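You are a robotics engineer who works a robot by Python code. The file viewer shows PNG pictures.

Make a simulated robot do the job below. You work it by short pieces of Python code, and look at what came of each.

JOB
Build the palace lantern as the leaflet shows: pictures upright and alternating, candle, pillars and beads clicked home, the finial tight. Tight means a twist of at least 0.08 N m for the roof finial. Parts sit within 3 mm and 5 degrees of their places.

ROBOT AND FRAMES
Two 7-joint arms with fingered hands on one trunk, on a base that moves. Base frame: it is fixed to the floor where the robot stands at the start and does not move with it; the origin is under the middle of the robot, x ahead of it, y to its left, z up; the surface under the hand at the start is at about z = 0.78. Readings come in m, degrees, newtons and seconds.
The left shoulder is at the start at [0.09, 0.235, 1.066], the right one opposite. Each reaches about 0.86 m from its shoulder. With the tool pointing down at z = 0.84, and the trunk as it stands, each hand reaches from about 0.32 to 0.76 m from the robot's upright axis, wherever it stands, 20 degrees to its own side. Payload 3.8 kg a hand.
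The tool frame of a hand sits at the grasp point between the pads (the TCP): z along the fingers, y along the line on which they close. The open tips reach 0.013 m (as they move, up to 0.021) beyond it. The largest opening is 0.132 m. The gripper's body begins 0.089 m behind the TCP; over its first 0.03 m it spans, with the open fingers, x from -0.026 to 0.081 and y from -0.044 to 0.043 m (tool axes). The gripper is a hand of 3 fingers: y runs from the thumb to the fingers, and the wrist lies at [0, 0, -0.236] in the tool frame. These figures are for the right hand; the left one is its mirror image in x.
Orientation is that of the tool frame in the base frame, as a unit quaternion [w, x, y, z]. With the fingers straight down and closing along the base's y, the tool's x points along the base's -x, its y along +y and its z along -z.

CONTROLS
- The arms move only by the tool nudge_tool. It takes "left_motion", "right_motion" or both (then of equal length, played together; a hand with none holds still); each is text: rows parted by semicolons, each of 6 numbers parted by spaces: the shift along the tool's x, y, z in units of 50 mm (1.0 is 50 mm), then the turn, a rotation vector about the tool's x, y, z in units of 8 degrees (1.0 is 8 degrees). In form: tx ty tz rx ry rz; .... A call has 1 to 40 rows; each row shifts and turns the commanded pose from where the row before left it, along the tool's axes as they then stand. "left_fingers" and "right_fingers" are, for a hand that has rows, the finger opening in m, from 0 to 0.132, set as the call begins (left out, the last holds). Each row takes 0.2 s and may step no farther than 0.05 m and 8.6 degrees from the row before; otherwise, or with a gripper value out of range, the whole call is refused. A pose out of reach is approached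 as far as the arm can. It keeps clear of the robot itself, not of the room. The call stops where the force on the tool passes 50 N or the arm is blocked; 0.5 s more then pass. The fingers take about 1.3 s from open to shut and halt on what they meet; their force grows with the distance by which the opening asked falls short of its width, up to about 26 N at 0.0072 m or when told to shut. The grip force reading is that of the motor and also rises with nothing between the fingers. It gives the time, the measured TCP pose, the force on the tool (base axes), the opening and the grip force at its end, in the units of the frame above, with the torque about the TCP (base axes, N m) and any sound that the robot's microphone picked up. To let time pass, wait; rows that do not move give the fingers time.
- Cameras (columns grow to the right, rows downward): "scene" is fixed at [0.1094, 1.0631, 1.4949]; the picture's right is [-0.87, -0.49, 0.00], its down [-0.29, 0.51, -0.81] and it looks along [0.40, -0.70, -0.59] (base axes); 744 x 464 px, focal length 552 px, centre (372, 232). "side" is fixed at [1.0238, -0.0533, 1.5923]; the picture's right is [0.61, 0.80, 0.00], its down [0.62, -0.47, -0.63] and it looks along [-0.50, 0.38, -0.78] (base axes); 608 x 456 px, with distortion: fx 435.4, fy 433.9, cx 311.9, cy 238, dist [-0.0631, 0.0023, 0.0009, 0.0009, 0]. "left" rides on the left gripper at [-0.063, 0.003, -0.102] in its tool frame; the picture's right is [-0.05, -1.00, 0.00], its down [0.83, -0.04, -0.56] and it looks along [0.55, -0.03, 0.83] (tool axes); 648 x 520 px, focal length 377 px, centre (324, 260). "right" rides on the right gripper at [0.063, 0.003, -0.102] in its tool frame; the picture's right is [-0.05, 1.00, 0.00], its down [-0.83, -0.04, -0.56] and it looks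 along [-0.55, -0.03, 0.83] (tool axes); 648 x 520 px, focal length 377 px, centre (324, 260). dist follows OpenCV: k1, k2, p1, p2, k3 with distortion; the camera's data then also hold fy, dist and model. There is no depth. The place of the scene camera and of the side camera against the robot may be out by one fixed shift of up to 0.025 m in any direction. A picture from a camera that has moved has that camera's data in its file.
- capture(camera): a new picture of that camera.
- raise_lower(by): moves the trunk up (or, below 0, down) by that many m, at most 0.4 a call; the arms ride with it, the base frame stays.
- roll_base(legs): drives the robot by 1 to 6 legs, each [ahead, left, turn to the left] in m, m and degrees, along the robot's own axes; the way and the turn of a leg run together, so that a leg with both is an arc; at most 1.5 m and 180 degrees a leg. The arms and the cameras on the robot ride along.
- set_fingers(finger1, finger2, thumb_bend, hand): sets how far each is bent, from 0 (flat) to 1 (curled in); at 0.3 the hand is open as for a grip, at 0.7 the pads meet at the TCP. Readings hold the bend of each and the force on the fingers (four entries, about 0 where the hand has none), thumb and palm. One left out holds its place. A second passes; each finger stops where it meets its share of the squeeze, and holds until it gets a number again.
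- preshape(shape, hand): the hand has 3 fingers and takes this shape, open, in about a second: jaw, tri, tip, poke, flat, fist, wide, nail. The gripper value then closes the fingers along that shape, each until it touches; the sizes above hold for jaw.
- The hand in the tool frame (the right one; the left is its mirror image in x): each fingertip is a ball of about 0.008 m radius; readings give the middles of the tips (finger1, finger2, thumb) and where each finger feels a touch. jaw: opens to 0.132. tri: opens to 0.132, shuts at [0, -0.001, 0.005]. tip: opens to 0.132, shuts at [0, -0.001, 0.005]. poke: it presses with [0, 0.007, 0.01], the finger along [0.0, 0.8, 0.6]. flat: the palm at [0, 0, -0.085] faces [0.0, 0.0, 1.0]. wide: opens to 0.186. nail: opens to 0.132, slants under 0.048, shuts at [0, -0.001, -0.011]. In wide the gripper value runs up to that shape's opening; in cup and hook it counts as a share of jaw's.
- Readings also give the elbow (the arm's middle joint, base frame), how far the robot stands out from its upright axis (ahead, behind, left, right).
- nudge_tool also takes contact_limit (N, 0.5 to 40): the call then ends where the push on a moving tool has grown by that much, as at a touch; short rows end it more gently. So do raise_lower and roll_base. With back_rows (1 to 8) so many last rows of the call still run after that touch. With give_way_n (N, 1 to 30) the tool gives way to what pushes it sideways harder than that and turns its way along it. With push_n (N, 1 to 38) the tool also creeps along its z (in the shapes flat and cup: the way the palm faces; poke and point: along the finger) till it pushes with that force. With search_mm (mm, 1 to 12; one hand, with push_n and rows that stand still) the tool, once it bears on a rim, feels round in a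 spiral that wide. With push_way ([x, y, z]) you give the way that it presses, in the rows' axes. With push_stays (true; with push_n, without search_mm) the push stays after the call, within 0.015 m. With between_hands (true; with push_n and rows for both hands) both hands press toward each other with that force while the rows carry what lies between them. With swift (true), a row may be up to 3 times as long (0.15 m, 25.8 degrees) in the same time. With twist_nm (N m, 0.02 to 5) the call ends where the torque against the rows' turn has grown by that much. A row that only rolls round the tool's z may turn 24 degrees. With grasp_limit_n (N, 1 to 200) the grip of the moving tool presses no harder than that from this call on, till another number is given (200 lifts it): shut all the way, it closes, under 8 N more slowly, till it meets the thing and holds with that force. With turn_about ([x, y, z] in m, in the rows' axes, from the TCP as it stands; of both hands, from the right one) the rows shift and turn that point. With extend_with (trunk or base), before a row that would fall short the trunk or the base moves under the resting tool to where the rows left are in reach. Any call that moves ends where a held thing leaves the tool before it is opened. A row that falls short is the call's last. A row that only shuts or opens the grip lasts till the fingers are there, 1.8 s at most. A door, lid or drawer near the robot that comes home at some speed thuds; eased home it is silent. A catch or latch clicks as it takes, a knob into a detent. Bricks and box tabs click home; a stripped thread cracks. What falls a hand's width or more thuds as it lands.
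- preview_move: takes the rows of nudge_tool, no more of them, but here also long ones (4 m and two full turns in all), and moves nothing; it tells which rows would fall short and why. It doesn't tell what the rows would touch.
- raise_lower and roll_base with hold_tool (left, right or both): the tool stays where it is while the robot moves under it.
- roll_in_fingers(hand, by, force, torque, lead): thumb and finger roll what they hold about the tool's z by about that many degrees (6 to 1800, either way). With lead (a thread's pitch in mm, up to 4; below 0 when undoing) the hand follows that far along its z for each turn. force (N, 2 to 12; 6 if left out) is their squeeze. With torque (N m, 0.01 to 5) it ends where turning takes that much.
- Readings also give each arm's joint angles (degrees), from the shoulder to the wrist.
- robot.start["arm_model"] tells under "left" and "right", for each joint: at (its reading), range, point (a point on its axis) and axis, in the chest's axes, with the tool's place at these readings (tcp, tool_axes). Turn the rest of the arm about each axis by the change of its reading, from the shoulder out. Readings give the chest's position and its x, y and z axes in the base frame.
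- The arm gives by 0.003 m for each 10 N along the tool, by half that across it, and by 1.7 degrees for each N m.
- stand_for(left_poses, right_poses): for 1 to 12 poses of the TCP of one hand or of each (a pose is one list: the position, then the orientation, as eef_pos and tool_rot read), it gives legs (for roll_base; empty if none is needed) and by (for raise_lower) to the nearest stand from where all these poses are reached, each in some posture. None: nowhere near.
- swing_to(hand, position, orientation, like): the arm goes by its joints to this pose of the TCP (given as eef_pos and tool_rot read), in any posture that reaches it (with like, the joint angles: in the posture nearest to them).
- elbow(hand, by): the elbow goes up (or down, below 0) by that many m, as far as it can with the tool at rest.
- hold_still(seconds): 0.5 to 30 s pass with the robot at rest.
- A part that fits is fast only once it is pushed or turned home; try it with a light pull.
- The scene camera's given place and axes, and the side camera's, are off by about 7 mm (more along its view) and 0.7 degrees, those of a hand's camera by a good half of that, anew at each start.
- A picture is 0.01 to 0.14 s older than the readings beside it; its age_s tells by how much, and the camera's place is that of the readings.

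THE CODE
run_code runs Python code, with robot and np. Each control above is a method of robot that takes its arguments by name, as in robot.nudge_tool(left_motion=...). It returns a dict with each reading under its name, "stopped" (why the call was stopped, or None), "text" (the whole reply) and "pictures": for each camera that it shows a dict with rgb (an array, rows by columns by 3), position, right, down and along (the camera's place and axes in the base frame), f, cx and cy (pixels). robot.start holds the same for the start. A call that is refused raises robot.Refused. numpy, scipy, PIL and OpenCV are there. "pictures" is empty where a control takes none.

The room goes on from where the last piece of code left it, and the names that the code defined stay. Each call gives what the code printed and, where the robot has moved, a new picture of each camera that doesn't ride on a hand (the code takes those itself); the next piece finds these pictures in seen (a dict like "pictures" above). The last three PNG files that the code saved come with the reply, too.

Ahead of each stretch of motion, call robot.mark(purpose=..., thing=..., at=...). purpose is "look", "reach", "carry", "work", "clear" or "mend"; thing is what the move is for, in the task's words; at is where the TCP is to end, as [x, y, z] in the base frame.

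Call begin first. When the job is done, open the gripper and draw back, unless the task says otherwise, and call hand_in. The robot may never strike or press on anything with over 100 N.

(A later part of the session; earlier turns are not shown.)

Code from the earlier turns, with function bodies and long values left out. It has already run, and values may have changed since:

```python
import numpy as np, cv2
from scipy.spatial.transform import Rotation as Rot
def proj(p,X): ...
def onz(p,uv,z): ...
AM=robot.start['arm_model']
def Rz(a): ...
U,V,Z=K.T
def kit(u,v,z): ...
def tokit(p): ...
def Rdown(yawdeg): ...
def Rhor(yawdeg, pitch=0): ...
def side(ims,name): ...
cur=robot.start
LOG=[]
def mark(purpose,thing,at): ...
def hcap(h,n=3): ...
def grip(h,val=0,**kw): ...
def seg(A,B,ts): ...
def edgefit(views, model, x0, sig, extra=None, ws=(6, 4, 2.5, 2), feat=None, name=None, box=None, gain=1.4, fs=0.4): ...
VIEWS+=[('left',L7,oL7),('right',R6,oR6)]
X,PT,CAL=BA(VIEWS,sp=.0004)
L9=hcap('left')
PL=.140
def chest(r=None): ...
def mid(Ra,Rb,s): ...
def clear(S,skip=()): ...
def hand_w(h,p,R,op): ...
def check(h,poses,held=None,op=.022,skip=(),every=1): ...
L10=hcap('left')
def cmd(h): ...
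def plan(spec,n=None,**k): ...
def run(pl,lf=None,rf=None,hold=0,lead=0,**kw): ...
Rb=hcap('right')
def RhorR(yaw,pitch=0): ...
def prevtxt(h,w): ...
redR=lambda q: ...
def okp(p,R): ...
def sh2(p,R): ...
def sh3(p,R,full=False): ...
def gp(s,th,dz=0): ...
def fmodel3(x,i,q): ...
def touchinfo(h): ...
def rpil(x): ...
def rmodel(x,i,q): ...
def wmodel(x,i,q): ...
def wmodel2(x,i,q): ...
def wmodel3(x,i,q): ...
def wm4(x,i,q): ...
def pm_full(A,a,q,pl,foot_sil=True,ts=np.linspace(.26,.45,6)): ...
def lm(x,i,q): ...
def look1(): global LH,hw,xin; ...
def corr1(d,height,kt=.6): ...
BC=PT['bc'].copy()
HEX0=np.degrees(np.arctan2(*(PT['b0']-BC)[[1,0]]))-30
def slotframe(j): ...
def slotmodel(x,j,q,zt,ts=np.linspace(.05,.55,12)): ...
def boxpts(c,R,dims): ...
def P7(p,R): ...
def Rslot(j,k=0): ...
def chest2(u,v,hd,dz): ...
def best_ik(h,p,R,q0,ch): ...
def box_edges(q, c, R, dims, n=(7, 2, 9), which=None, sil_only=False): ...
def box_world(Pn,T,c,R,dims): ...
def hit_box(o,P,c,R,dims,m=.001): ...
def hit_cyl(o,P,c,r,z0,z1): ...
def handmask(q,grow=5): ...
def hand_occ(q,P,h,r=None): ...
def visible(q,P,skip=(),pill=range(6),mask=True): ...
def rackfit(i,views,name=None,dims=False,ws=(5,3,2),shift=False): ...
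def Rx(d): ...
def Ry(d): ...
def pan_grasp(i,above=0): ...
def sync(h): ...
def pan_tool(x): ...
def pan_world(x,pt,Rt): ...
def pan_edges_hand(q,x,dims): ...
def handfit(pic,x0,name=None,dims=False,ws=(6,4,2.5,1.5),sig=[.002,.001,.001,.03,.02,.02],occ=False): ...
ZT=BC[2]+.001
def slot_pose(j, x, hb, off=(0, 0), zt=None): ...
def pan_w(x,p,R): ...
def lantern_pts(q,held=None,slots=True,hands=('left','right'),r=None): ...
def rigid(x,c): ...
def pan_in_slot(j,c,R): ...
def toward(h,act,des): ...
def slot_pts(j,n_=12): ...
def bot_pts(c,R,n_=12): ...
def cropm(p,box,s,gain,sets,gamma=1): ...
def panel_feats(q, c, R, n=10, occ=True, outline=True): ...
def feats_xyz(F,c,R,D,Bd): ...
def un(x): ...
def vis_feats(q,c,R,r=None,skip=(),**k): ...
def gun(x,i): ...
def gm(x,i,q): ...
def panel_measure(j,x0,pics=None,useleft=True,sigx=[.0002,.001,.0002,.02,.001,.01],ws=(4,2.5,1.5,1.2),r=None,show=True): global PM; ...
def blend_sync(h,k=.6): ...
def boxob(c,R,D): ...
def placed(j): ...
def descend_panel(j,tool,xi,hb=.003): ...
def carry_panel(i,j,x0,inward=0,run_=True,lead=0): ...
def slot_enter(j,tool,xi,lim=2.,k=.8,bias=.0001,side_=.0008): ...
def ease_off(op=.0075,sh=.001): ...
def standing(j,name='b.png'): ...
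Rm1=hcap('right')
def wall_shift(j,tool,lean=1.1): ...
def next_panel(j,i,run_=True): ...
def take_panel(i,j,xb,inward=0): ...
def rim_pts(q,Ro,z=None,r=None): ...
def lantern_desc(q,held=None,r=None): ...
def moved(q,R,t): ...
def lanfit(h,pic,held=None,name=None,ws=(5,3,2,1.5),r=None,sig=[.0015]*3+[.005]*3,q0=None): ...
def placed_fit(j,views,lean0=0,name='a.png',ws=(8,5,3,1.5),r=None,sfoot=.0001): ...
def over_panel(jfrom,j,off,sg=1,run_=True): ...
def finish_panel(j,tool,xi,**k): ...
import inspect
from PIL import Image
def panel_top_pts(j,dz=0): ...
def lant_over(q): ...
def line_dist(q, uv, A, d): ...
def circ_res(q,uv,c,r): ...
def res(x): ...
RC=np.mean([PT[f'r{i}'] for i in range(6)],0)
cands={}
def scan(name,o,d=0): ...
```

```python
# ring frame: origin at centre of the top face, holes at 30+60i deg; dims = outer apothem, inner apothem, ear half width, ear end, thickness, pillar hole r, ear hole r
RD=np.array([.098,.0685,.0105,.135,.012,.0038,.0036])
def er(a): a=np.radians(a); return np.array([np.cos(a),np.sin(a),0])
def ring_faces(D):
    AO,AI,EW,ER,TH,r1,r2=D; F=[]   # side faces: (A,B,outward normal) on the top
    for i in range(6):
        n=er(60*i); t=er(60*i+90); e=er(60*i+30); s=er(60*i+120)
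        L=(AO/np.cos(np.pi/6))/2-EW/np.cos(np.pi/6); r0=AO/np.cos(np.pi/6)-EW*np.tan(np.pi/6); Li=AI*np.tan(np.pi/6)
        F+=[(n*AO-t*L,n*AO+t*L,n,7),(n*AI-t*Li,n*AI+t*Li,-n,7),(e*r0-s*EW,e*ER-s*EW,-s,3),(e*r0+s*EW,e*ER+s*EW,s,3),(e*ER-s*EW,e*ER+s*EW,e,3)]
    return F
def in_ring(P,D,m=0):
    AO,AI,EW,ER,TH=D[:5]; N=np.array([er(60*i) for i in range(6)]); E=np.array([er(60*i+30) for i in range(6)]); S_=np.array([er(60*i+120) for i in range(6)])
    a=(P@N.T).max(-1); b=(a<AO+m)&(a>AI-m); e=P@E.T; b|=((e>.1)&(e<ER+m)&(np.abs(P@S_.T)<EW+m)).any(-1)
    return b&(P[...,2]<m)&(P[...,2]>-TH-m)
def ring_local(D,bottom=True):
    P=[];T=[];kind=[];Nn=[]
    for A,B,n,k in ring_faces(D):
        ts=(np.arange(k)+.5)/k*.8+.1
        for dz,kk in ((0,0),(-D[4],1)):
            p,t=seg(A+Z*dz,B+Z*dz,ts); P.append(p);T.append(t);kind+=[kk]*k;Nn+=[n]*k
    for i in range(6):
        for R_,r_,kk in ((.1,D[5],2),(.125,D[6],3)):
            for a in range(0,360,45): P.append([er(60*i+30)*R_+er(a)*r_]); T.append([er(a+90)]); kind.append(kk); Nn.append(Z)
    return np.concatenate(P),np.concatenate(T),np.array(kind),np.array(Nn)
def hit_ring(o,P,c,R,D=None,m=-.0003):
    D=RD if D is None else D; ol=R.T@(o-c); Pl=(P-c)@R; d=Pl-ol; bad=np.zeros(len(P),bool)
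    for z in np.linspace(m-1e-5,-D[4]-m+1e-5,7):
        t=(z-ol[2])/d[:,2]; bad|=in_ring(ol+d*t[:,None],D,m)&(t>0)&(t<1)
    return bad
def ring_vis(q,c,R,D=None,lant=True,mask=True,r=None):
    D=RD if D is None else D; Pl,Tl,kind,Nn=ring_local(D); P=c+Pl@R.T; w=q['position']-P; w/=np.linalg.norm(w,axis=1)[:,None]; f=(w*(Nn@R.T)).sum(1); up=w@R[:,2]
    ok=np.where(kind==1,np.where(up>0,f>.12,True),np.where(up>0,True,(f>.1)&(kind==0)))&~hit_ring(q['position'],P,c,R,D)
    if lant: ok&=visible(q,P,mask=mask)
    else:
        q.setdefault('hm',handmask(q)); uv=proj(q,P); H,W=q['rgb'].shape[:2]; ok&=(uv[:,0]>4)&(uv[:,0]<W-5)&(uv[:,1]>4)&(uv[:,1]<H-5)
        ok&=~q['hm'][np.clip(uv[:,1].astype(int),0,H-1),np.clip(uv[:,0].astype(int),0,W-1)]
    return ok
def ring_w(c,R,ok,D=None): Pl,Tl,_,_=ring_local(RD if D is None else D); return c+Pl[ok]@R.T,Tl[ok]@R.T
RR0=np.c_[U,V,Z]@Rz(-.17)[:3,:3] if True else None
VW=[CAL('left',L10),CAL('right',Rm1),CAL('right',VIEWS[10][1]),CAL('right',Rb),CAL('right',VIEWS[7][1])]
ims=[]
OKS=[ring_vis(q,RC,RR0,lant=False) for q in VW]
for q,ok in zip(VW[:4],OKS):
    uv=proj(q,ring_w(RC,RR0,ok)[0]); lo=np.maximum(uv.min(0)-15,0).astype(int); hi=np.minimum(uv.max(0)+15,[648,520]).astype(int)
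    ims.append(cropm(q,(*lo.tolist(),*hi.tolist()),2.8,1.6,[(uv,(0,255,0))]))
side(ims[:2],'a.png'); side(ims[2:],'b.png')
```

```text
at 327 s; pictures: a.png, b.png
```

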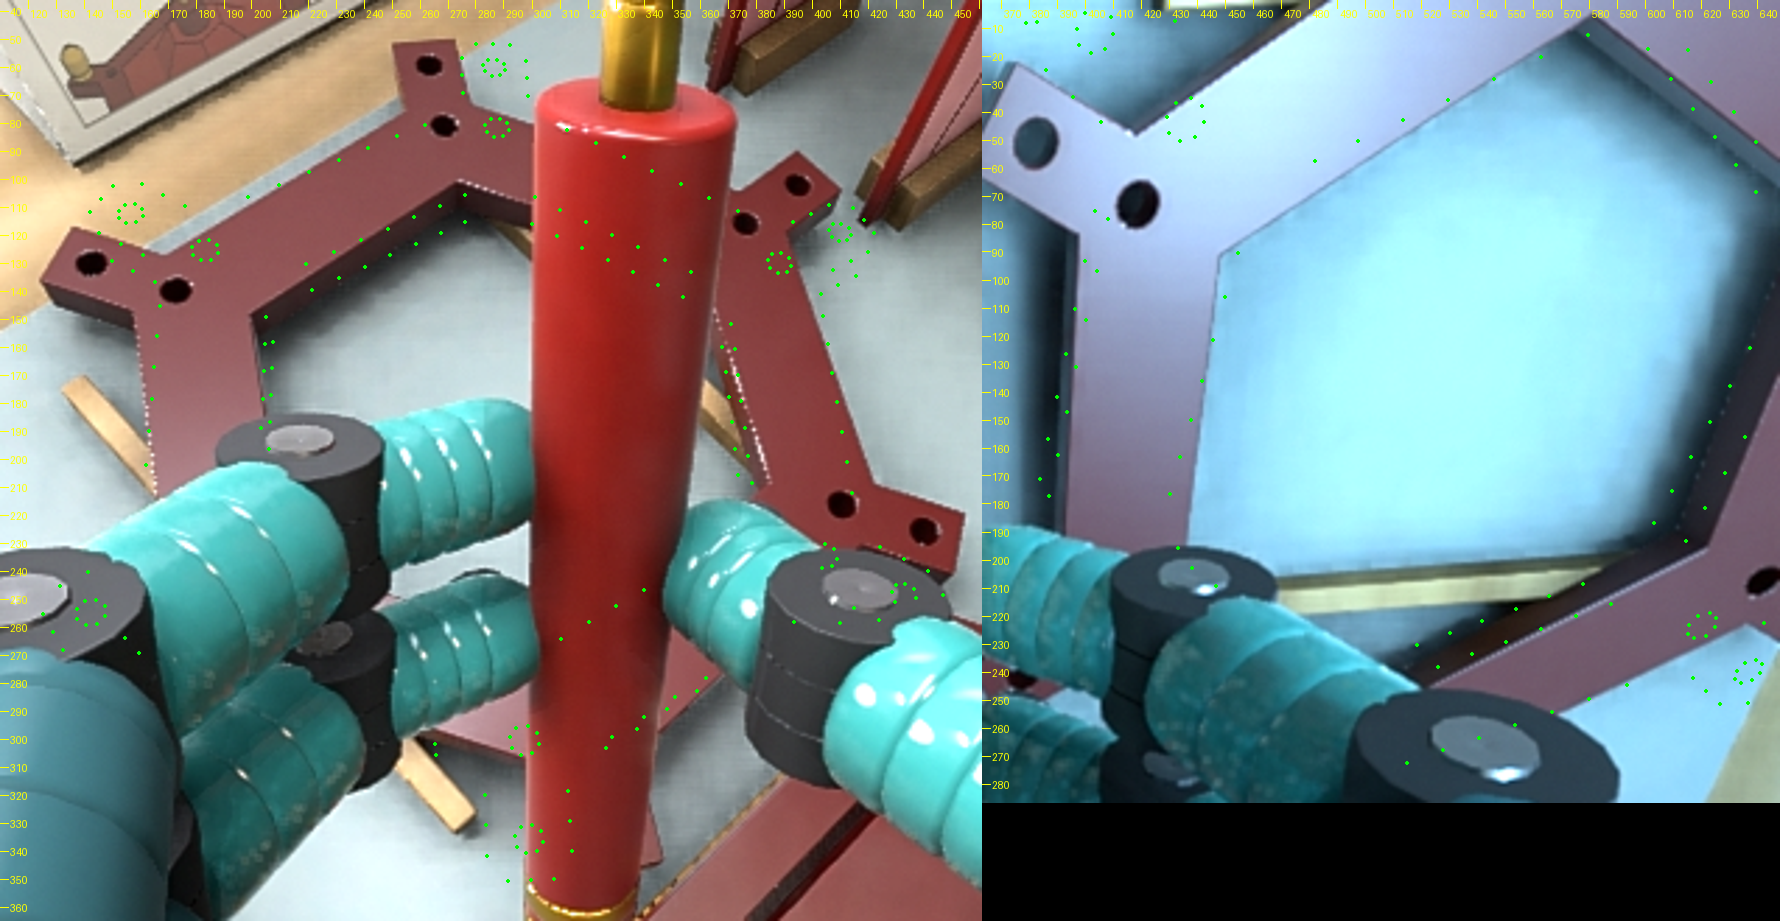

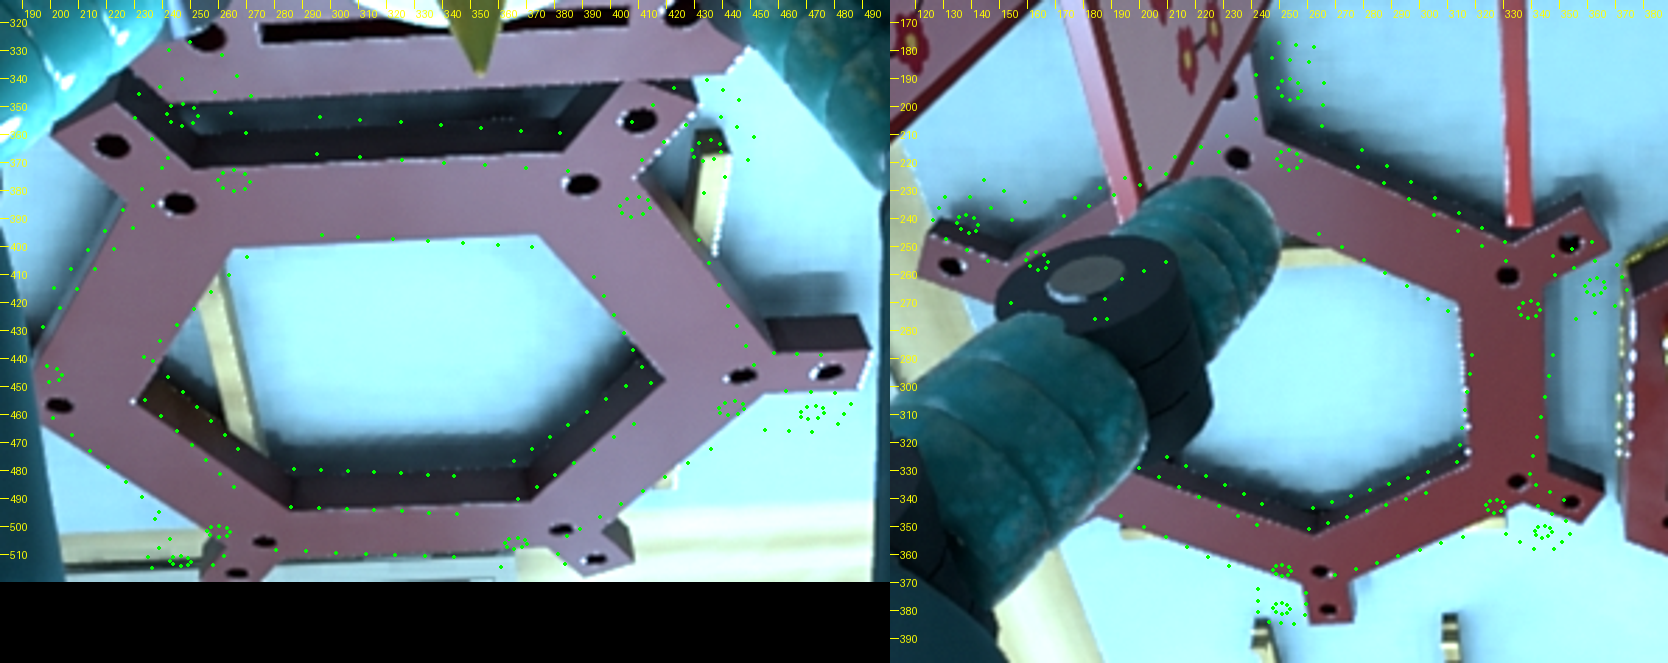

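```python
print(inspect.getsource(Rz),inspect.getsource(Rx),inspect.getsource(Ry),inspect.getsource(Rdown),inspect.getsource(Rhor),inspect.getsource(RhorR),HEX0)
def RZ(d): return Rot.from_euler('z',d,degrees=True).as_matrix()
RR0=np.c_[U,V,Z]@RZ(-.17)
OKS=[ring_vis(q,RC,RR0,lant=False) for q in VW]
for k,(q,bx) in enumerate(zip(VW,[[(292,0,378,420),(330,290,648,520)],[(0,0,345,520)],[(0,0,648,350)],[(0,0,245,225),(320,0,345,245)],[(0,0,648,238),(280,0,412,340)]])):
    uv=proj(q,ring_w(RC,RR0,np.ones(len(OKS[k]),bool))[0])
    for b in bx: OKS[k]&=~((uv[:,0]>b[0])&(uv[:,0]<b[2])&(uv[:,1]>b[1])&(uv[:,1]<b[3]))
def m(x,i,q):
    R,t=rigid(x[7+6*i:13+6*i],RC); P,T=ring_w(RC,RR0,OKS[i],x[:7]); return P@R.T+t,T@R.T
x,sd_,e=edgefit(VW,m,np.r_[RD,np.zeros(6*len(VW))],[.001]*7+([.002]*3+[.005]*3)*len(VW),ws=(6,4,2.5,1.5,1.2))
print((x[:7]*1e3).round(2),(sd_[:7]*1e3).round(2),e)
for i in range(len(VW)): print((tokit(x[7+6*i:10+6*i])*1e3).round(1),np.degrees(tokit(x[10+6*i:13+6*i])).round(2))
ims=[]
for i,q in enumerate(VW[:4]):
    uv=proj(q,m(x,i,q)[0]); lo=np.maximum(uv.min(0)-15,0).astype(int); hi=np.minimum(uv.max(0)+15,[648,520]).astype(int)
    ims.append(cropm(q,(*lo.tolist(),*hi.tolist()),2.8,1.6,[(uv,(0,255,0))]))
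side(ims[:2],'a.png'); side(ims[2:],'b.png')
```

```text
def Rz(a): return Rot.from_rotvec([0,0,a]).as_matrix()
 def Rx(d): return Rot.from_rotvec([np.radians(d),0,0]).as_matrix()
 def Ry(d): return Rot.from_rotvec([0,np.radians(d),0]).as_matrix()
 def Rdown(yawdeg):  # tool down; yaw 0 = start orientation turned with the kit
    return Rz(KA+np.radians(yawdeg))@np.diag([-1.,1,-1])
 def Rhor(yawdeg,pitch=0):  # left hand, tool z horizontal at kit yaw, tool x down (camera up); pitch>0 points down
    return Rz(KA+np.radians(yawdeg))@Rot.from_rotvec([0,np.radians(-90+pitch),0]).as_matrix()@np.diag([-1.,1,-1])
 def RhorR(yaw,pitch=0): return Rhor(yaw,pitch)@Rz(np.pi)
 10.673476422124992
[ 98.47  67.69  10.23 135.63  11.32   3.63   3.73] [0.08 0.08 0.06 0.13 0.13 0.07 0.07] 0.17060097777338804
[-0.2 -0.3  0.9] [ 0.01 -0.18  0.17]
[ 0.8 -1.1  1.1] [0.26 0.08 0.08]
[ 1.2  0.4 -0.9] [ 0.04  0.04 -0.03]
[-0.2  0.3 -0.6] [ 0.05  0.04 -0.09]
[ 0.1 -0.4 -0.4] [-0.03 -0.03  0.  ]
at 327 s; pictures: a.png, b.png
```

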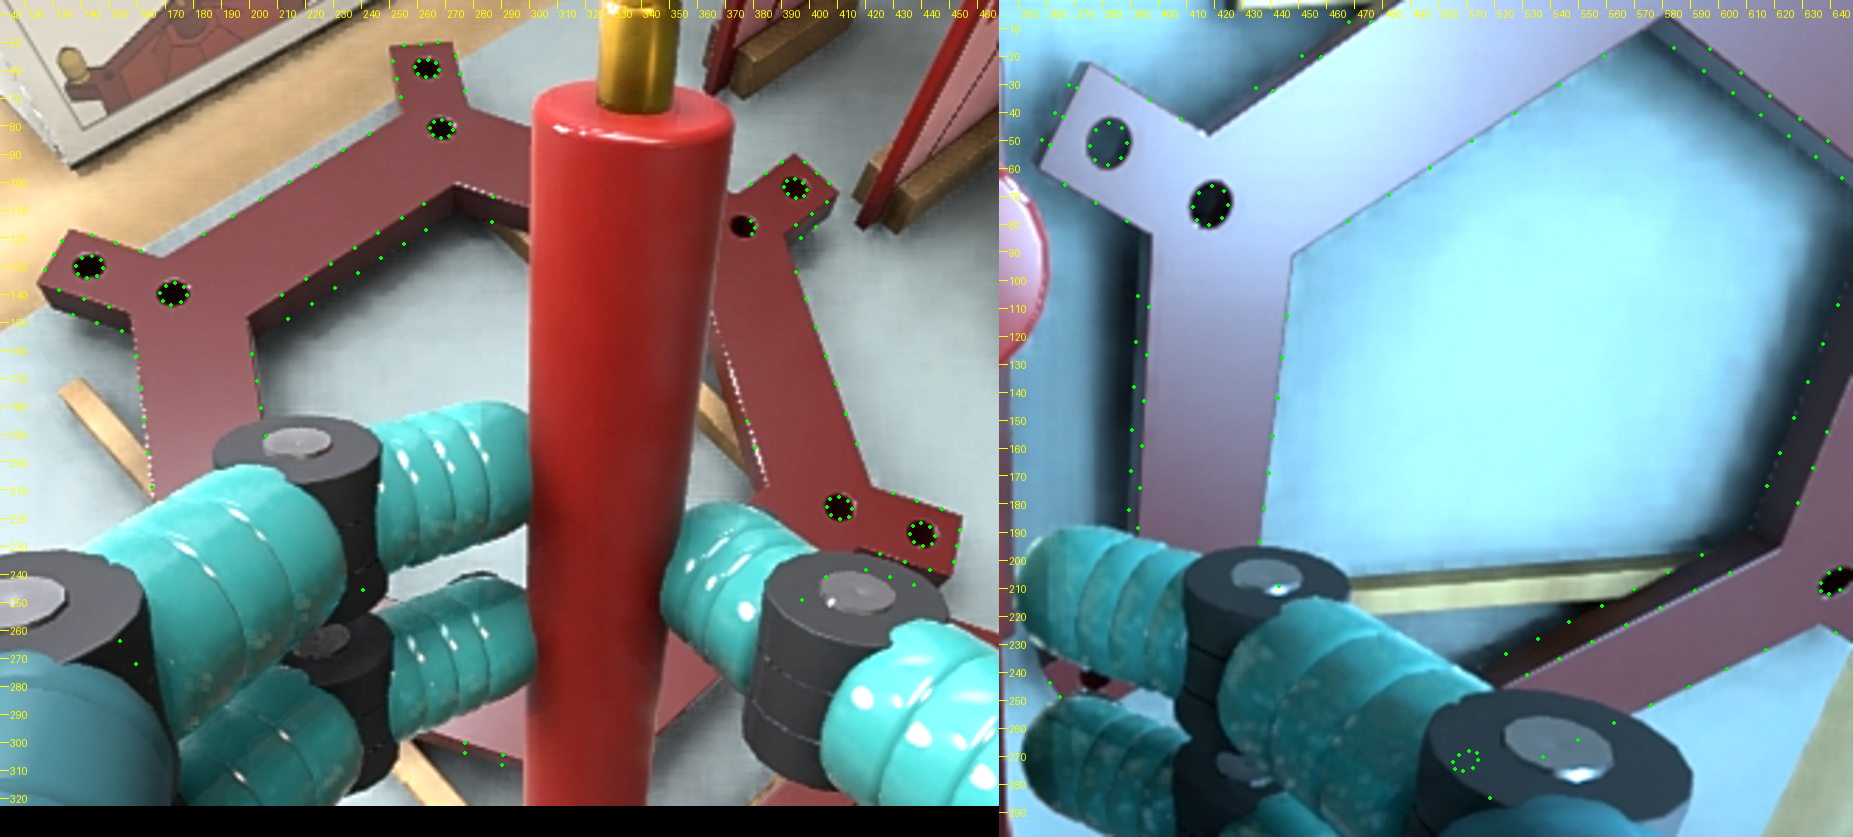

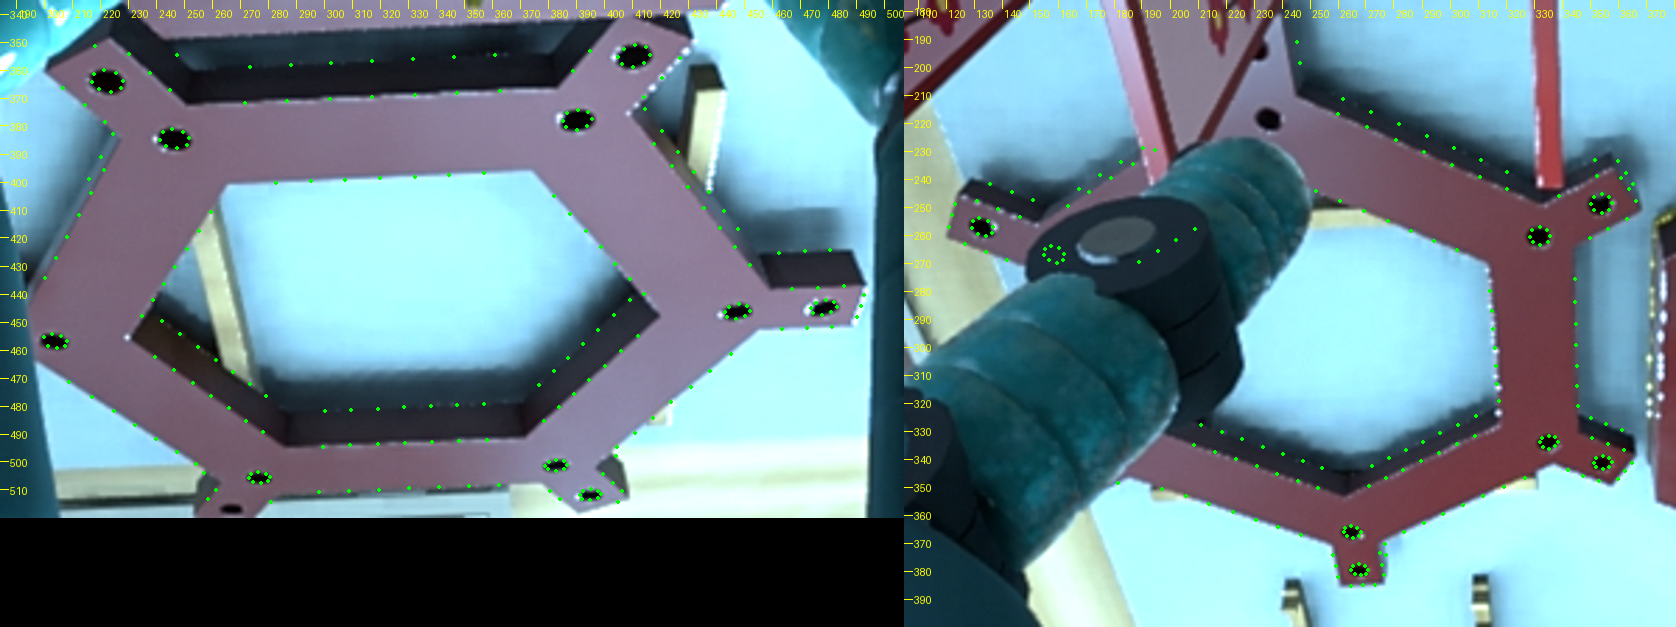

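```python
RD=x[:7].copy(); RD[4]=.0116; RD[5]=RD[6]=.0037
RC=RC+np.mean([x[7+6*i:10+6*i] for i in range(5)],0); print(tokit(RC))
QV=[moved(q,*rigid(x[7+6*i:13+6*i],RC)) for i,q in enumerate(VW)]
zb=RC[2]-RD[4]
for nm,q,uvs in (('Rm1',QV[1],[(467,209),(467,218),(560,205),(560,212),(575,204)]),('L10',QV[0],[(134,175),(140,171),(277,331),(281,327),(270,120),(380,190)]),('V10',QV[2],[(256,415),(262,415),(272,470),(277,470),(432,366),(444,366),(415,480),(424,480)])):
    for uv in uvs: print(nm,uv,(tokit(onz(q,uv,zb)-RC)*1e3).round(1))
def topview(q,z,c,half=.16,s=3000):
    n=int(2*half*s); g=(np.arange(n)-n/2)/s; P=c[None,None]*[1,1,0]+Z*z+U*(-g)[:,None,None]+V*(-g)[None,:,None]
    uv=proj(q,P.reshape(-1,3)).reshape(n,n,2).astype(np.float32); import cv2
    return cv2.remap(np.clip(q['rgb']*1.5,0,255).astype(np.uint8),uv[...,0],uv[...,1],cv2.INTER_CUBIC)
Sd=CAL('side',seen['side']); Sc=CAL('scene',seen['scene'])
Image.fromarray(np.hstack([topview(Sd,zb,RC),topview(QV[1],zb,RC)])).save('a.png')
```

```text
[0.7361 0.2836 0.8135]
Rm1 (467, 209) [-39.3 -46.2 -11.6]
Rm1 (467, 218) [-38.1 -53.9 -11.6]
Rm1 (560, 205) [ 32.1 -48.9 -11.6]
Rm1 (560, 212) [ 33.8 -54.9 -11.6]
Rm1 (575, 204) [ 43.6 -49.  -11.6]
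L10 (134, 175) [ 86.9  89.8 -11.6]
L10 (140, 171) [ 87.1  84.2 -11.6]
L10 (277, 331) [-82.1  88.4 -11.6]
L10 (281, 327) [-81.9  84.4 -11.6]
L10 (270, 120) [ 61.2 -29.6 -11.6]
L10 (380, 190) [-51.3 -54.9 -11.6]
V10 (256, 415) [-36.3 -52.3 -11.6]
V10 (262, 415) [-35.9 -47.6 -11.6]
V10 (272, 470) [ 45.3 -50.3 -11.6]
V10 (277, 470) [ 45.7 -45.8 -11.6]
V10 (432, 366) [-83.3  82.6 -11.6]
V10 (444, 366) [-82.6  91.3 -11.6]
V10 (415, 480) [ 73.8  81.9 -11.6]
V10 (424, 480) [ 74.5  90.4 -11.6]
at 327 s; pictures: a.png
```

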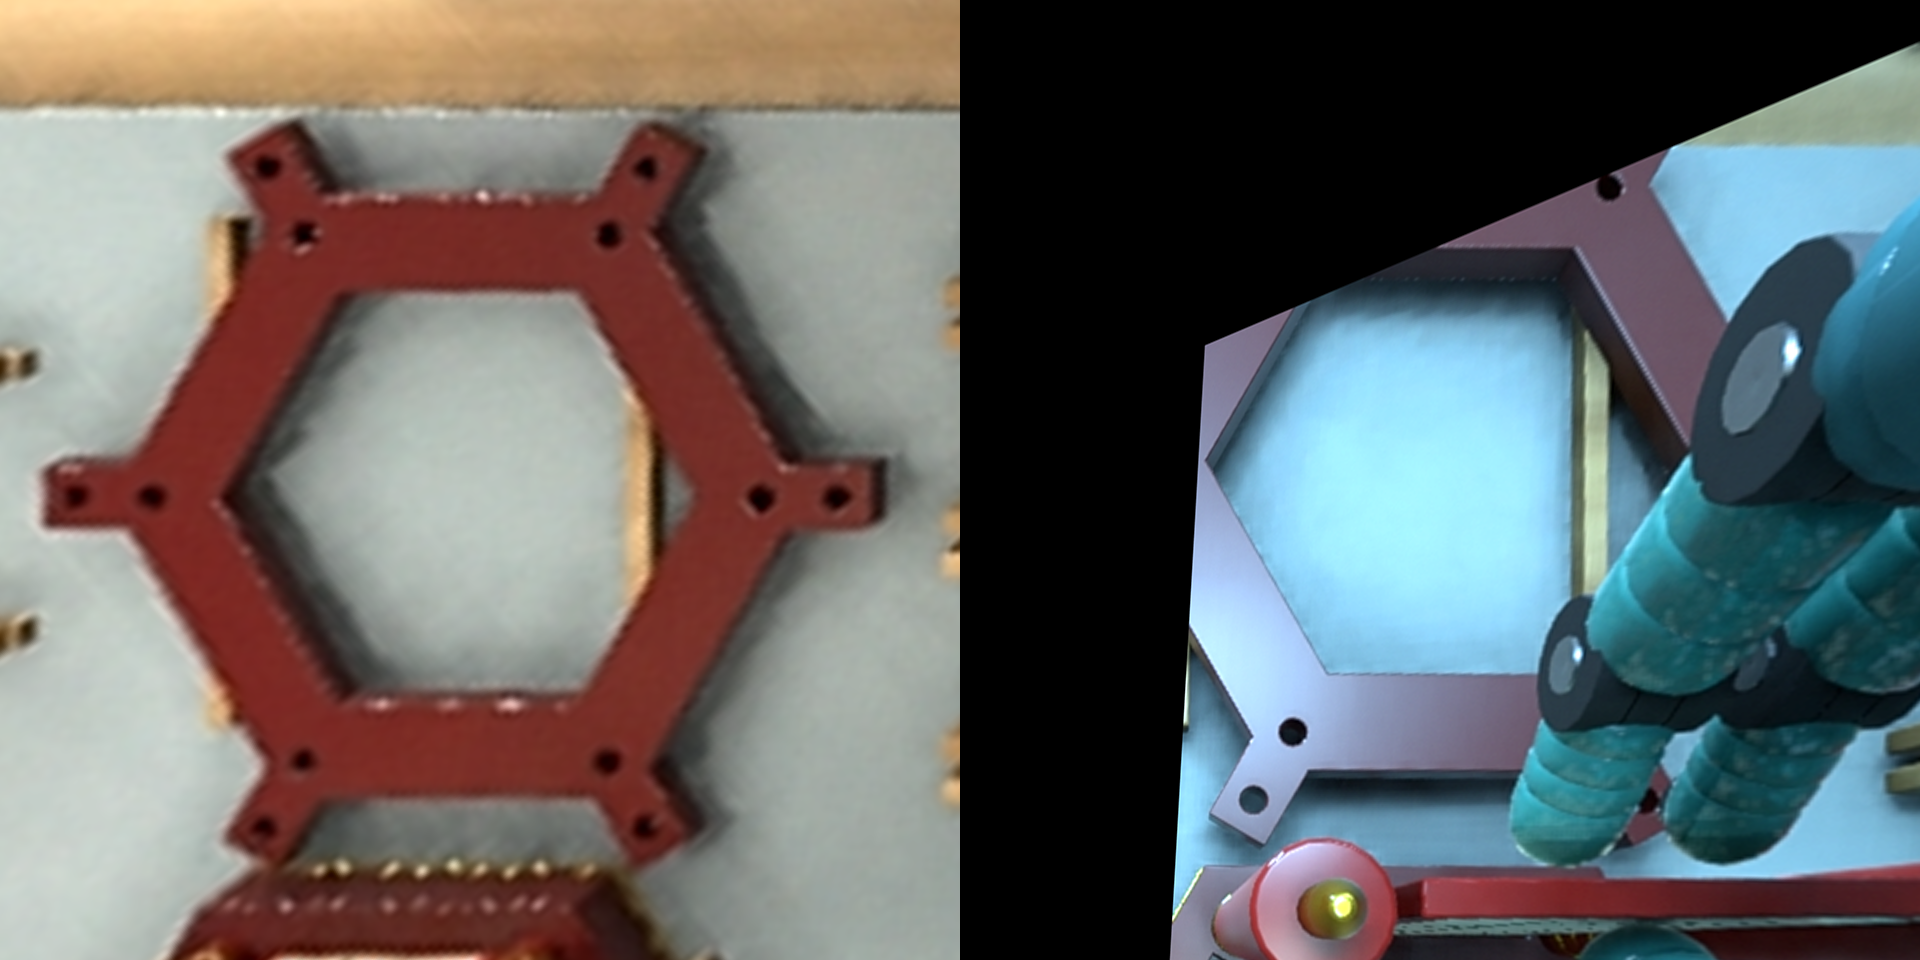

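```python
seen_=set()
for r_ in LOG:
    if 'right_opening' in r_:
        k=(round(r_['right_opening'],3),round(r_['right_finger forces'][4]/5))
        if k not in seen_ and r_['right_opening']>.012:
            seen_.add(k); print(r_['right_opening'],r_['right_finger forces'],(np.array(r_['right_fingertips'])*1e3).round(1).tolist())
def Rtool(xang): t=kit(np.cos(np.radians(xang)),np.sin(np.radians(xang)),0); return np.c_[t,np.cross(-Z,t),-Z]
for off in (0,.01,.02):
    p=RC+RR0@(er(240)*.0831+er(330)*off)-Z*.001
    for xa in (150,-30):
        print(off,xa,tokit(p).round(4),clear(hand_w('right',p,Rtool(xa),.04),('ring','table')),clear(hand_w('right',p+Z*.05,Rtool(xa),.04),('ring','table')),best_ik('right',p,Rtool(xa),cur['right_joint angles'],chest()))
print(AM['right']['range'])
```

```text
0.0726 [0.0, 0.1, 0.1, 0.0, 0.0, 0.0] [[11.7, 40.1, 4.6], [-12.1, 40.6, 5.3], [0.4, -46.4, 3.7]]
0.0497 [0.0, 0.1, 0.0, 0.1, 0.0, 0.0] [[12.0, 31.9, 5.5], [-11.9, 33.5, 5.0], [0.2, -33.6, 4.0]]
0.0301 [10.7, 9.0, 0.1, 0.1, 19.7, 0.1] [[12.4, 23.3, 4.1], [-12.4, 21.8, 5.6], [-0.4, -23.4, 2.6]]
0.0301 [12.6, 11.1, 0.0, 0.0, 23.6, 0.0] [[12.4, 23.3, 4.1], [-12.4, 21.8, 5.6], [-0.4, -23.4, 2.6]]
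0.06 [0.0, 0.0, 0.1, 0.1, 0.1, 0.0] [[11.5, 37.7, 5.9], [-12.5, 38.2, 5.1], [0.2, -39.5, 4.2]]
0.0339 [0.0, 0.0, 0.0, 0.0, 0.1, 0.0] [[11.6, 25.6, 5.4], [-11.8, 24.8, 5.3], [-0.4, -25.7, 3.9]]
0.0254 [0.1, 0.0, 0.0, 0.0, 0.1, 0.0] [[11.2, 19.8, 5.2], [-11.7, 20.5, 5.2], [-0.5, -20.6, 3.8]]
0.0153 [11.2, 12.0, 0.0, 0.0, 23.3, 0.1] [[11.9, 14.9, 4.9], [-11.8, 14.8, 5.3], [0.1, -13.0, 3.3]]
0.0144 [10.8, 12.5, 0.1, 0.0, 23.7, 0.0] [[11.4, 14.0, 4.2], [-11.8, 12.9, 4.0], [0.3, -14.5, 3.7]]
0.0305 [0.0, 0.0, 0.0, 0.0, 0.0, 0.1] [[12.1, 21.4, 4.3], [-11.8, 23.6, 4.8], [0.2, -24.2, 3.7]]
0.0216 [0.1, 0.0, 0.1, 0.0, 0.0, 0.1] [[12.1, 18.5, 5.5], [-11.8, 18.9, 4.8], [-0.2, -19.8, 3.8]]
0.0227 [0.1, 0.0, 0.1, 0.1, 0.0, 0.0] [[12.3, 18.3, 5.7], [-12.1, 18.1, 5.2], [0.0, -19.8, 4.3]]
0.0203 [0.1, 0.1, 0.0, 0.1, 0.0, 0.0] [[11.6, 18.2, 5.1], [-11.5, 19.4, 5.0], [0.7, -19.7, 4.5]]
0.0209 [0.0, 0.1, 0.0, 0.0, 0.0, 0.0] [[12.5, 18.9, 6.3], [-11.7, 19.3, 4.7], [-0.6, -19.6, 4.6]]
0 150 [0.6943 0.2117 0.8125] (21, 'pil5') (22, 'pil5') (array([ 103.5801,   16.8473, -106.4317,   53.7438,  111.544 ,  -64.0968,   -7.2307]), np.float64(3.9545733565517265e-13), np.float64(39.84732395513686), array([[ 0.1557,  0.055 ,  1.1636],
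       [ 0.1912, -0.0009,  1.1828],
       [ 0.2846,  0.024 ,  1.1835],
       [ 0.4964,  0.1063,  1.1691],
       [ 0.5612,  0.1751,  1.1373],
       [ 0.6423,  0.338 ,  1.0489],
       [ 0.6423,  0.3381,  0.9938]]))
0 -30 [0.6943 0.2117 0.8125] (70, 'pil5') (76, 'pil5') (array([ 110.0609,   13.7309, -121.6805,   53.4904,  128.8676,  -57.0821,  168.0265]), np.float64(0.002065667357816755), np.float64(3.973515379858469), array([[ 0.1557,  0.055 ,  1.1636],
       [ 0.1909, -0.0003,  1.185 ],
       [ 0.2814,  0.0323,  1.1947],
       [ 0.4881,  0.1276,  1.195 ],
       [ 0.5544,  0.1928,  1.1588],
       [ 0.6424,  0.3381,  1.0489],
       [ 0.6423,  0.3382,  0.9938]]))
0.01 150 [0.7029 0.2067 0.8125] (30, 'pil5') (31, 'pil5') (array([ 103.4472,   16.2672, -107.2475,   50.9005,  113.1921,  -64.3798,   -9.8023]), np.float64(4.072238462063338e-12), np.float64(39.26721394947181), array([[ 0.1557,  0.055 ,  1.1636],
       [ 0.1912, -0.001 ,  1.1828],
       [ 0.2844,  0.0248,  1.183 ],
       [ 0.4954,  0.1088,  1.167 ],
       [ 0.5632,  0.1752,  1.1364],
       [ 0.6517,  0.3347,  1.0489],
       [ 0.6517,  0.3348,  0.9938]]))
0.01 -30 [0.7029 0.2067 0.8125] (80, 'pil5') (86, 'pil5') (array([ 107.9163,   14.2354, -118.2919,   50.7113,  125.5531,  -59.5523,  167.0666]), np.float64(0.0029272410053514737), np.float64(4.9333566510836135), array([[ 0.1557,  0.055 ,  1.1636],
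       [ 0.191 , -0.0005,  1.1843],
       [ 0.2824,  0.0304,  1.1907],
       [ 0.4903,  0.1229,  1.1848],
       [ 0.559 ,  0.1871,  1.1514],
       [ 0.6518,  0.3348,  1.0489],
       [ 0.6518,  0.3348,  0.9938]]))
0.02 150 [0.7116 0.2017 0.8125] (39, 'pil5') (40, 'pil5') (array([ 103.2749,   15.5397, -108.1584,   47.7803,  114.9841,  -64.7547,  -12.4971]), np.float64(2.92891338191608e-13), np.float64(38.53973067437682), array([[ 0.1557,  0.055 ,  1.1636],
       [ 0.1912, -0.001 ,  1.1827],
       [ 0.2841,  0.0259,  1.1823],
       [ 0.4941,  0.1119,  1.1645],
       [ 0.565 ,  0.1757,  1.1352],
       [ 0.6612,  0.3314,  1.0489],
       [ 0.6611,  0.3314,  0.9938]]))
0.02 -30 [0.7116 0.2017 0.8125] (90, 'pil5') (96, 'pil5') (array([ 105.3711,   14.6547, -113.6338,   47.6621,  121.0195,  -62.4937,  166.1152]), np.float64(0.0038136291057230495), np.float64(5.884835118365203), array([[ 0.1557,  0.055 ,  1.1636],
       [ 0.1912, -0.0008,  1.1834],
       [ 0.2833,  0.0284,  1.186 ],
       [ 0.4921,  0.1182,  1.1728],
       [ 0.5632,  0.1812,  1.1423],
       [ 0.6612,  0.3315,  1.0489],
       [ 0.6612,  0.3315,  0.9938]]))
[[-66.0, 170.0], [-23.0, 147.0], [-147.0, 147.0], [2.0, 144.0], [-164.0, 164.0], [-115.0, 115.0], [-172.0, 172.0]]
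at 327 s; pictures: none, as the robot has not moved
```

```python
RS_=.018
def ring_grasp(c,R,dz=0):
    t=R@er(330); Rt=np.c_[t,np.cross(-Z,t),-Z]
    return c+R@(er(240)*(RD[0]+RD[1])/2+er(330)*RS_)+Z*(-RD[4]+.0070+.0039+dz)+Rt[:,1]*.0002,Rt
pg,Rg=ring_grasp(RC,RR0); print(tokit(pg))
blend_sync('right'); pc,Rc=cmd('right')
up=np.r_[pc[:2],1.0]; m_=up+(pg-up)*.6; m_[2]=1.0
w=[(up,Rc,.04),(m_,mid(Rc,Rg,.55)),(pg+Z*.09,Rg),(pg+Z*.016,Rg,.03)]
print(prevtxt('right',w)); pl=plan({'right':w},blend=.025)
check('right',pl['right'],op=.036,skip=('S5','ring'))
RL0=RZ(HEX0+60); CL0=np.r_[BC[:2],ZT+PL+RD[4]]
pp,Rp_=ring_grasp(CL0,RL0); print(tokit(pp))
w2=w+[(pg,Rg),(pg+Z*.21,Rg),(pp+Z*.05,Rp_),(pp,Rp_)]
print(prevtxt('right',w2))
```

```text
[0.7098 0.2025 0.8128]
(13, 'every row is in reach')
0 [0.544 0.225 0.945] [117.  32. -94. 100. 103. -73. 150.] e0 el1.27 (29, 'pil4') (171, 'pil4') 
1 [0.544 0.225 0.985] [120.  33. -92. 100. 107. -77. 148.] e0 el1.30 (34, 'pil4') (211, 'pil4') 
2 [0.561 0.223 1.   ] [121.  34. -91.  96. 109. -78. 150.] e0 el1.30 (30, 'pil5') (223, 'pil5') 
3 [0.586 0.22  1.   ] [121.  34. -93.  91. 110. -78. 153.] e0 el1.30 (10, 'pil5') (222, 'pil5') 
4 [0.611 0.216 1.   ] [121.  33. -95.  85. 112. -78. 155.] e0 el1.30 (18, 'pil5') (223, 'pil5') 
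5 [0.636 0.213 0.999] [122.  31. -98.  79. 115. -77. 158.] e0 el1.30 (42, 'pil5') (226, 'pil5') 
6 [0.658 0.21  0.978] [ 122.   29. -104.   73.  119.  -73.  160.] e0 el1.29 (61, 'pil5') (211, 'pil5') 
7 [0.679 0.207 0.948] [ 122.   25. -112.   67.  125.  -68.  162.] e0 el1.28 (81, 'pil5') (191, 'pil5') 
8 [0.699 0.204 0.918] [ 121.   20. -120.   60.  133.  -64.  163.] e0 el1.27 (94, 'pil5') (175, 'pil5') 
9 [0.71  0.203 0.888] [ 119.   16. -127.   55.  141.  -61.  162.] e0 el1.25 (85, 'table') (157, 'pil5') 
10 [0.71  0.203 0.857] [ 117.   14. -130.   53.  142.  -58.  161.] e0 el1.23 (54, 'table') (135, 'pil5') 
11 [0.71  0.203 0.835] [ 115.   12. -131.   51.  142.  -57.  161.] e0 el1.21 (32, 'table') (121, 'pil5') 
12 [0.71  0.203 0.829] [ 114.   12. -131.   50.  142.  -56.  161.] e0 el1.21 (26, 'table') (117, 'pil5') 
[0.5579 0.2382 0.9735]
(26, 'every row is in reach')
at 327 s; pictures: scene, side
```

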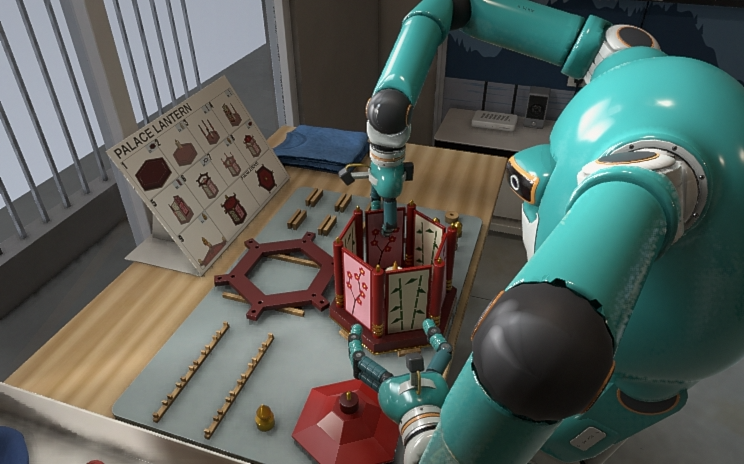

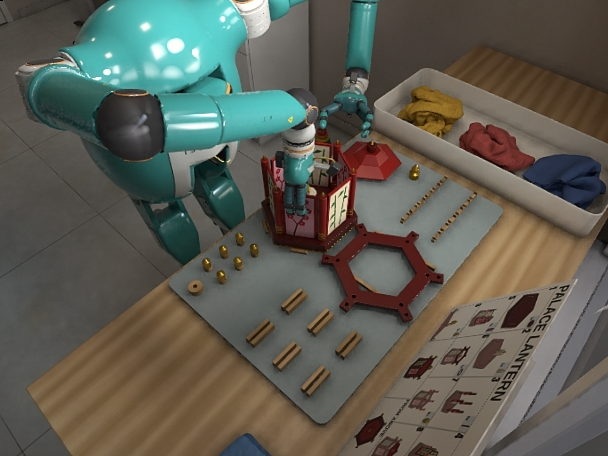

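```python
up=np.r_[pc[:2],1.012]; m_=up+(pg-up)*.55; m_[2]=1.008
w=[(up,Rc,.04),(m_,mid(Rc,Rg,.55)),(pg+Z*.09,Rg),(pg+Z*.016,Rg,.03)]
pl=plan({'right':w},blend=.025)
print(min(clear(hand_w('right',*a,.036),('S5','ring')) for a in pl['right']))
mark('reach','top ring',pg)
r=run(pl,rf=.036,lead=2,hold=1); touchinfo('right')
def ringfit(views,c,R,name='a.png',lant=True,ws=(6,4,2.5,1.5),sig=[.002]*3+[.01]*3,r=None,mask=True):
    OK_=[]
    for q in views:
        ok=ring_vis(q,c,R,lant=lant,mask=mask); P=ring_w(c,R,np.ones(len(ok),bool))[0]
        for h in ('left','right'): ok&=~hand_occ(q,P,h,r)
        OK_.append(ok)
    def un(x): return c+x[:3],Rot.from_rotvec(x[3:6]).as_matrix()@R
    x,sd_,e=edgefit(views,lambda x,i,q:ring_w(*un(x),OK_[i]),np.zeros(6),sig,ws=ws,name=name,gain=1.5)
    print('ring moved by',(tokit(x[:3])*1e3).round(2),np.degrees(tokit(x[3:])).round(2),'sd',(sd_[:3]*1e3).round(2),np.degrees(sd_[3:]).round(2),'e',round(e,2),[o.sum() for o in OK_]); return un(x)
q=CAL('right',hcap('right')); c1,R1=ringfit([q],RC,RR0)
print((Rg.T@(ring_grasp(c1,R1)[0]-q['tool'][0])*1e3).round(2))
Image.fromarray(q['rgb']).resize((1296,1040),Image.LANCZOS).save('b.png')
```

```text
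(19, 'pil5')
t 331.3 stopped: 
  right kit [0.7095 0.2028 0.8291] F [-0.5, 0.1, -0.2] T [0.02, -0.02, -0.01] open 0.0363 grip 0.0 q [102, 18, -99, 51, 106, -70, 170]
   lag right [-0.3  0.2  0.3] [0.   0.   0.14]
right open 0.0363 forces [0.2, 0.1, 0.1, 0.0, 0.0, 0.0] 
 tips [[12.2, 25.8, 5.0], [-12.0, 26.4, 4.5], [0.7, -27.3, 3.6]] 
 touch []
ring moved by [-0.89 -0.13 -0.16] [-0.11  0.16  0.06] sd [0.08 0.06 0.12] [0.07 0.06 0.04] e 0.24 [np.int64(124)]
[-0.24  0.56 16.27]
at 331 s; pictures: scene, side, a.png, b.png
```

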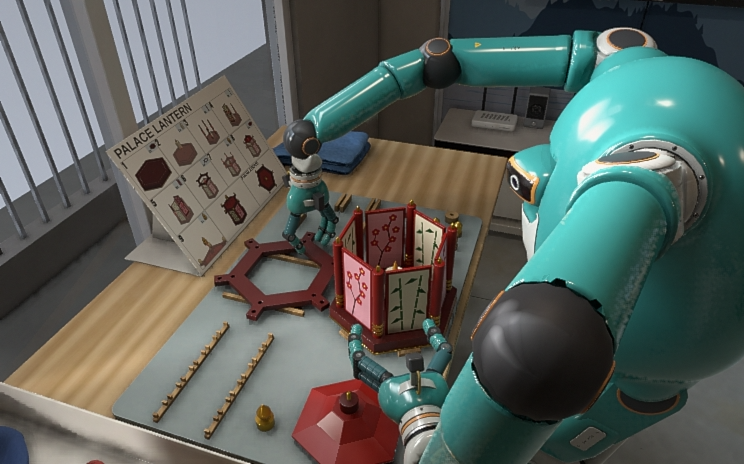

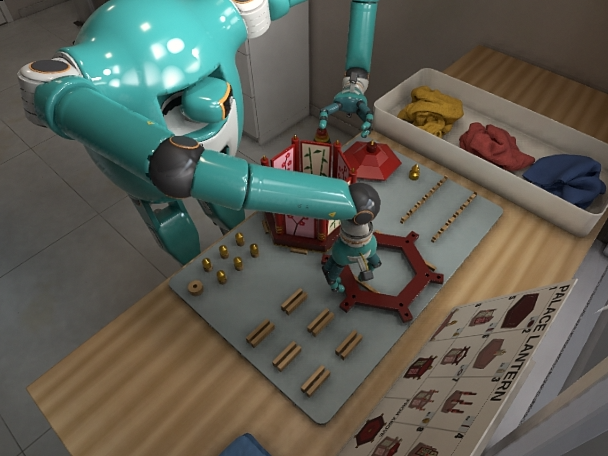

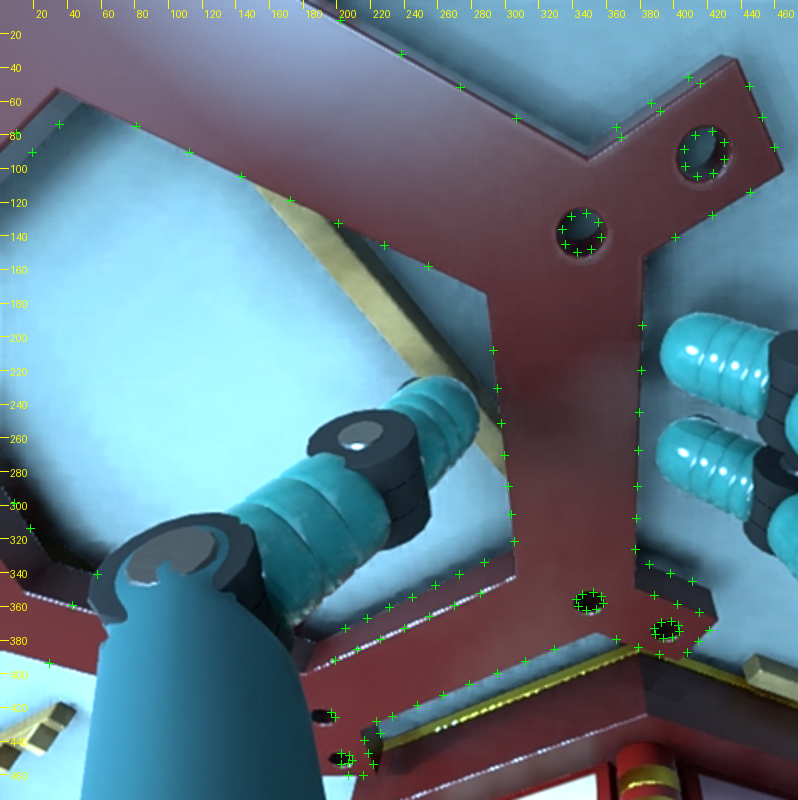

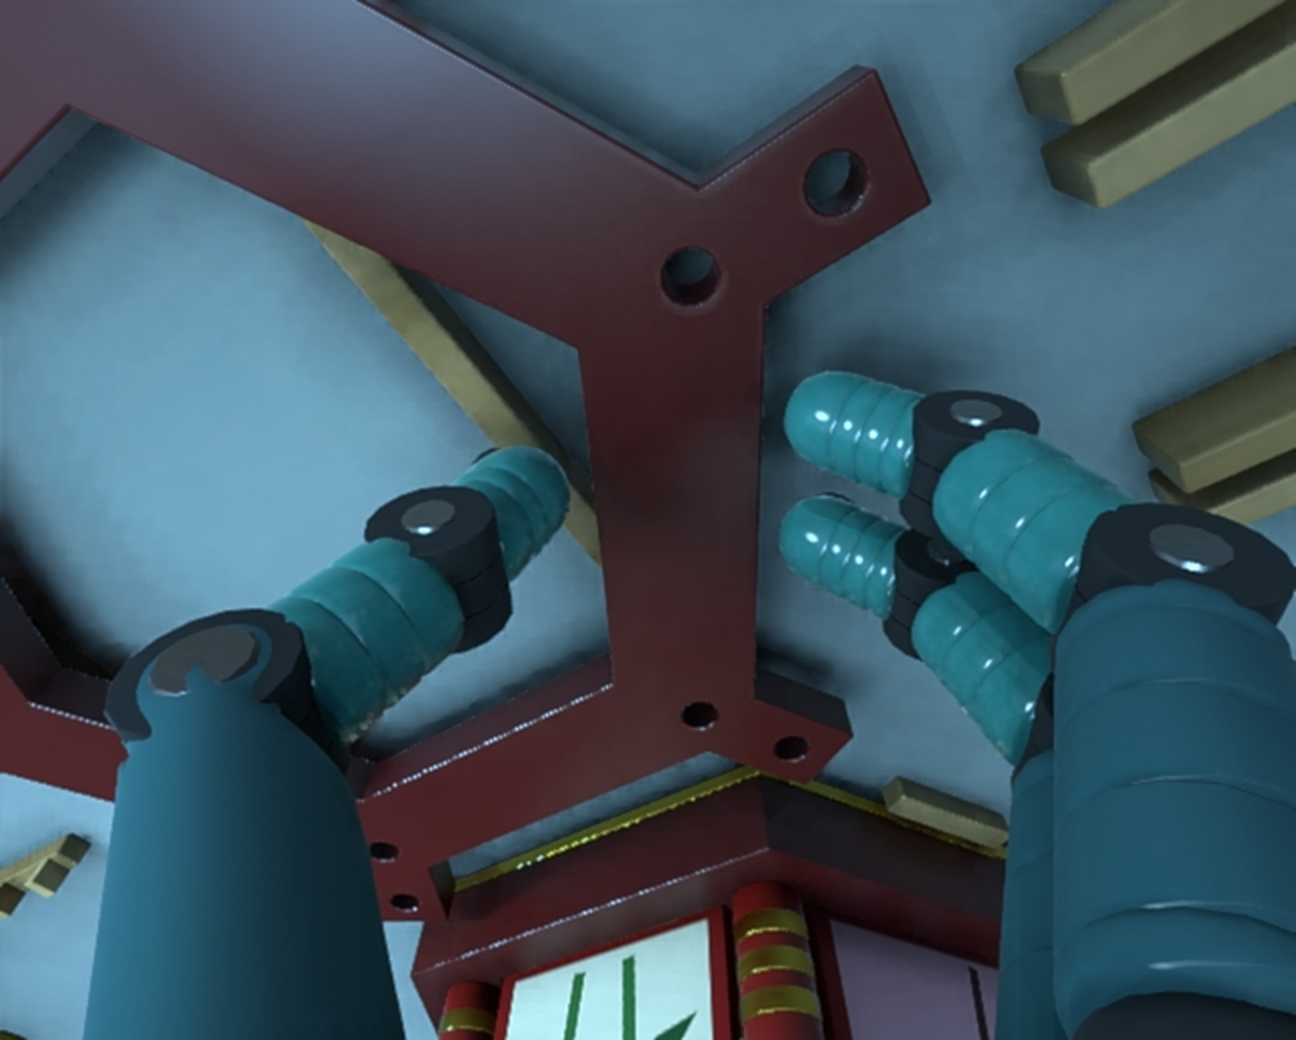

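```python
RC1,RR1=c1,R1
pd_,Rd_=toward('right',q['tool'],ring_grasp(c1,R1)); pd_=pd_+Rg[:,1]*.0002
pc,Rc=cmd('right')
r=run({'right':[(np.r_[pd_[:2],pd_[2]+h_],Rc) for h_ in (.012,.007,.003,0)]},contact_limit=2.5); touchinfo('right')
if r['stopped'] is None:
    r=grip('right',0); touchinfo('right')
    q=CAL('right',hcap('right')); c2,R2r=ringfit([q],c1,R1)
    print((q['tool'][1].T@(ring_grasp(c2,R2r)[0]-q['tool'][0])*1e3).round(2))
```

```text
t 332.8 stopped: stopped in row 4 (right hand): the force on the tool changed by as much as was asked; the commanded pose now l
  right kit [0.7096 0.2023 0.8155] F [-0.2, 0.1, 0.6] T [-0.01, 0.03, 0.0] open 0.0364 grip 0.0 q [101, 17, -101, 50, 108, -68, 170]
   lag right [0.4 0.3 0. ] [ 0.07 -0.15  0.14]
right open 0.0364 forces [0.0, 0.0, 0.1, 0.0, 0.4, 0.0] 
 tips [[12.2, 25.8, 5.0], [-12.0, 26.4, 4.5], [0.7, -27.3, 3.6]] 
 touch [None, None, [-2.2, -30.2, 13.6]]
at 333 s; pictures: scene, side
```

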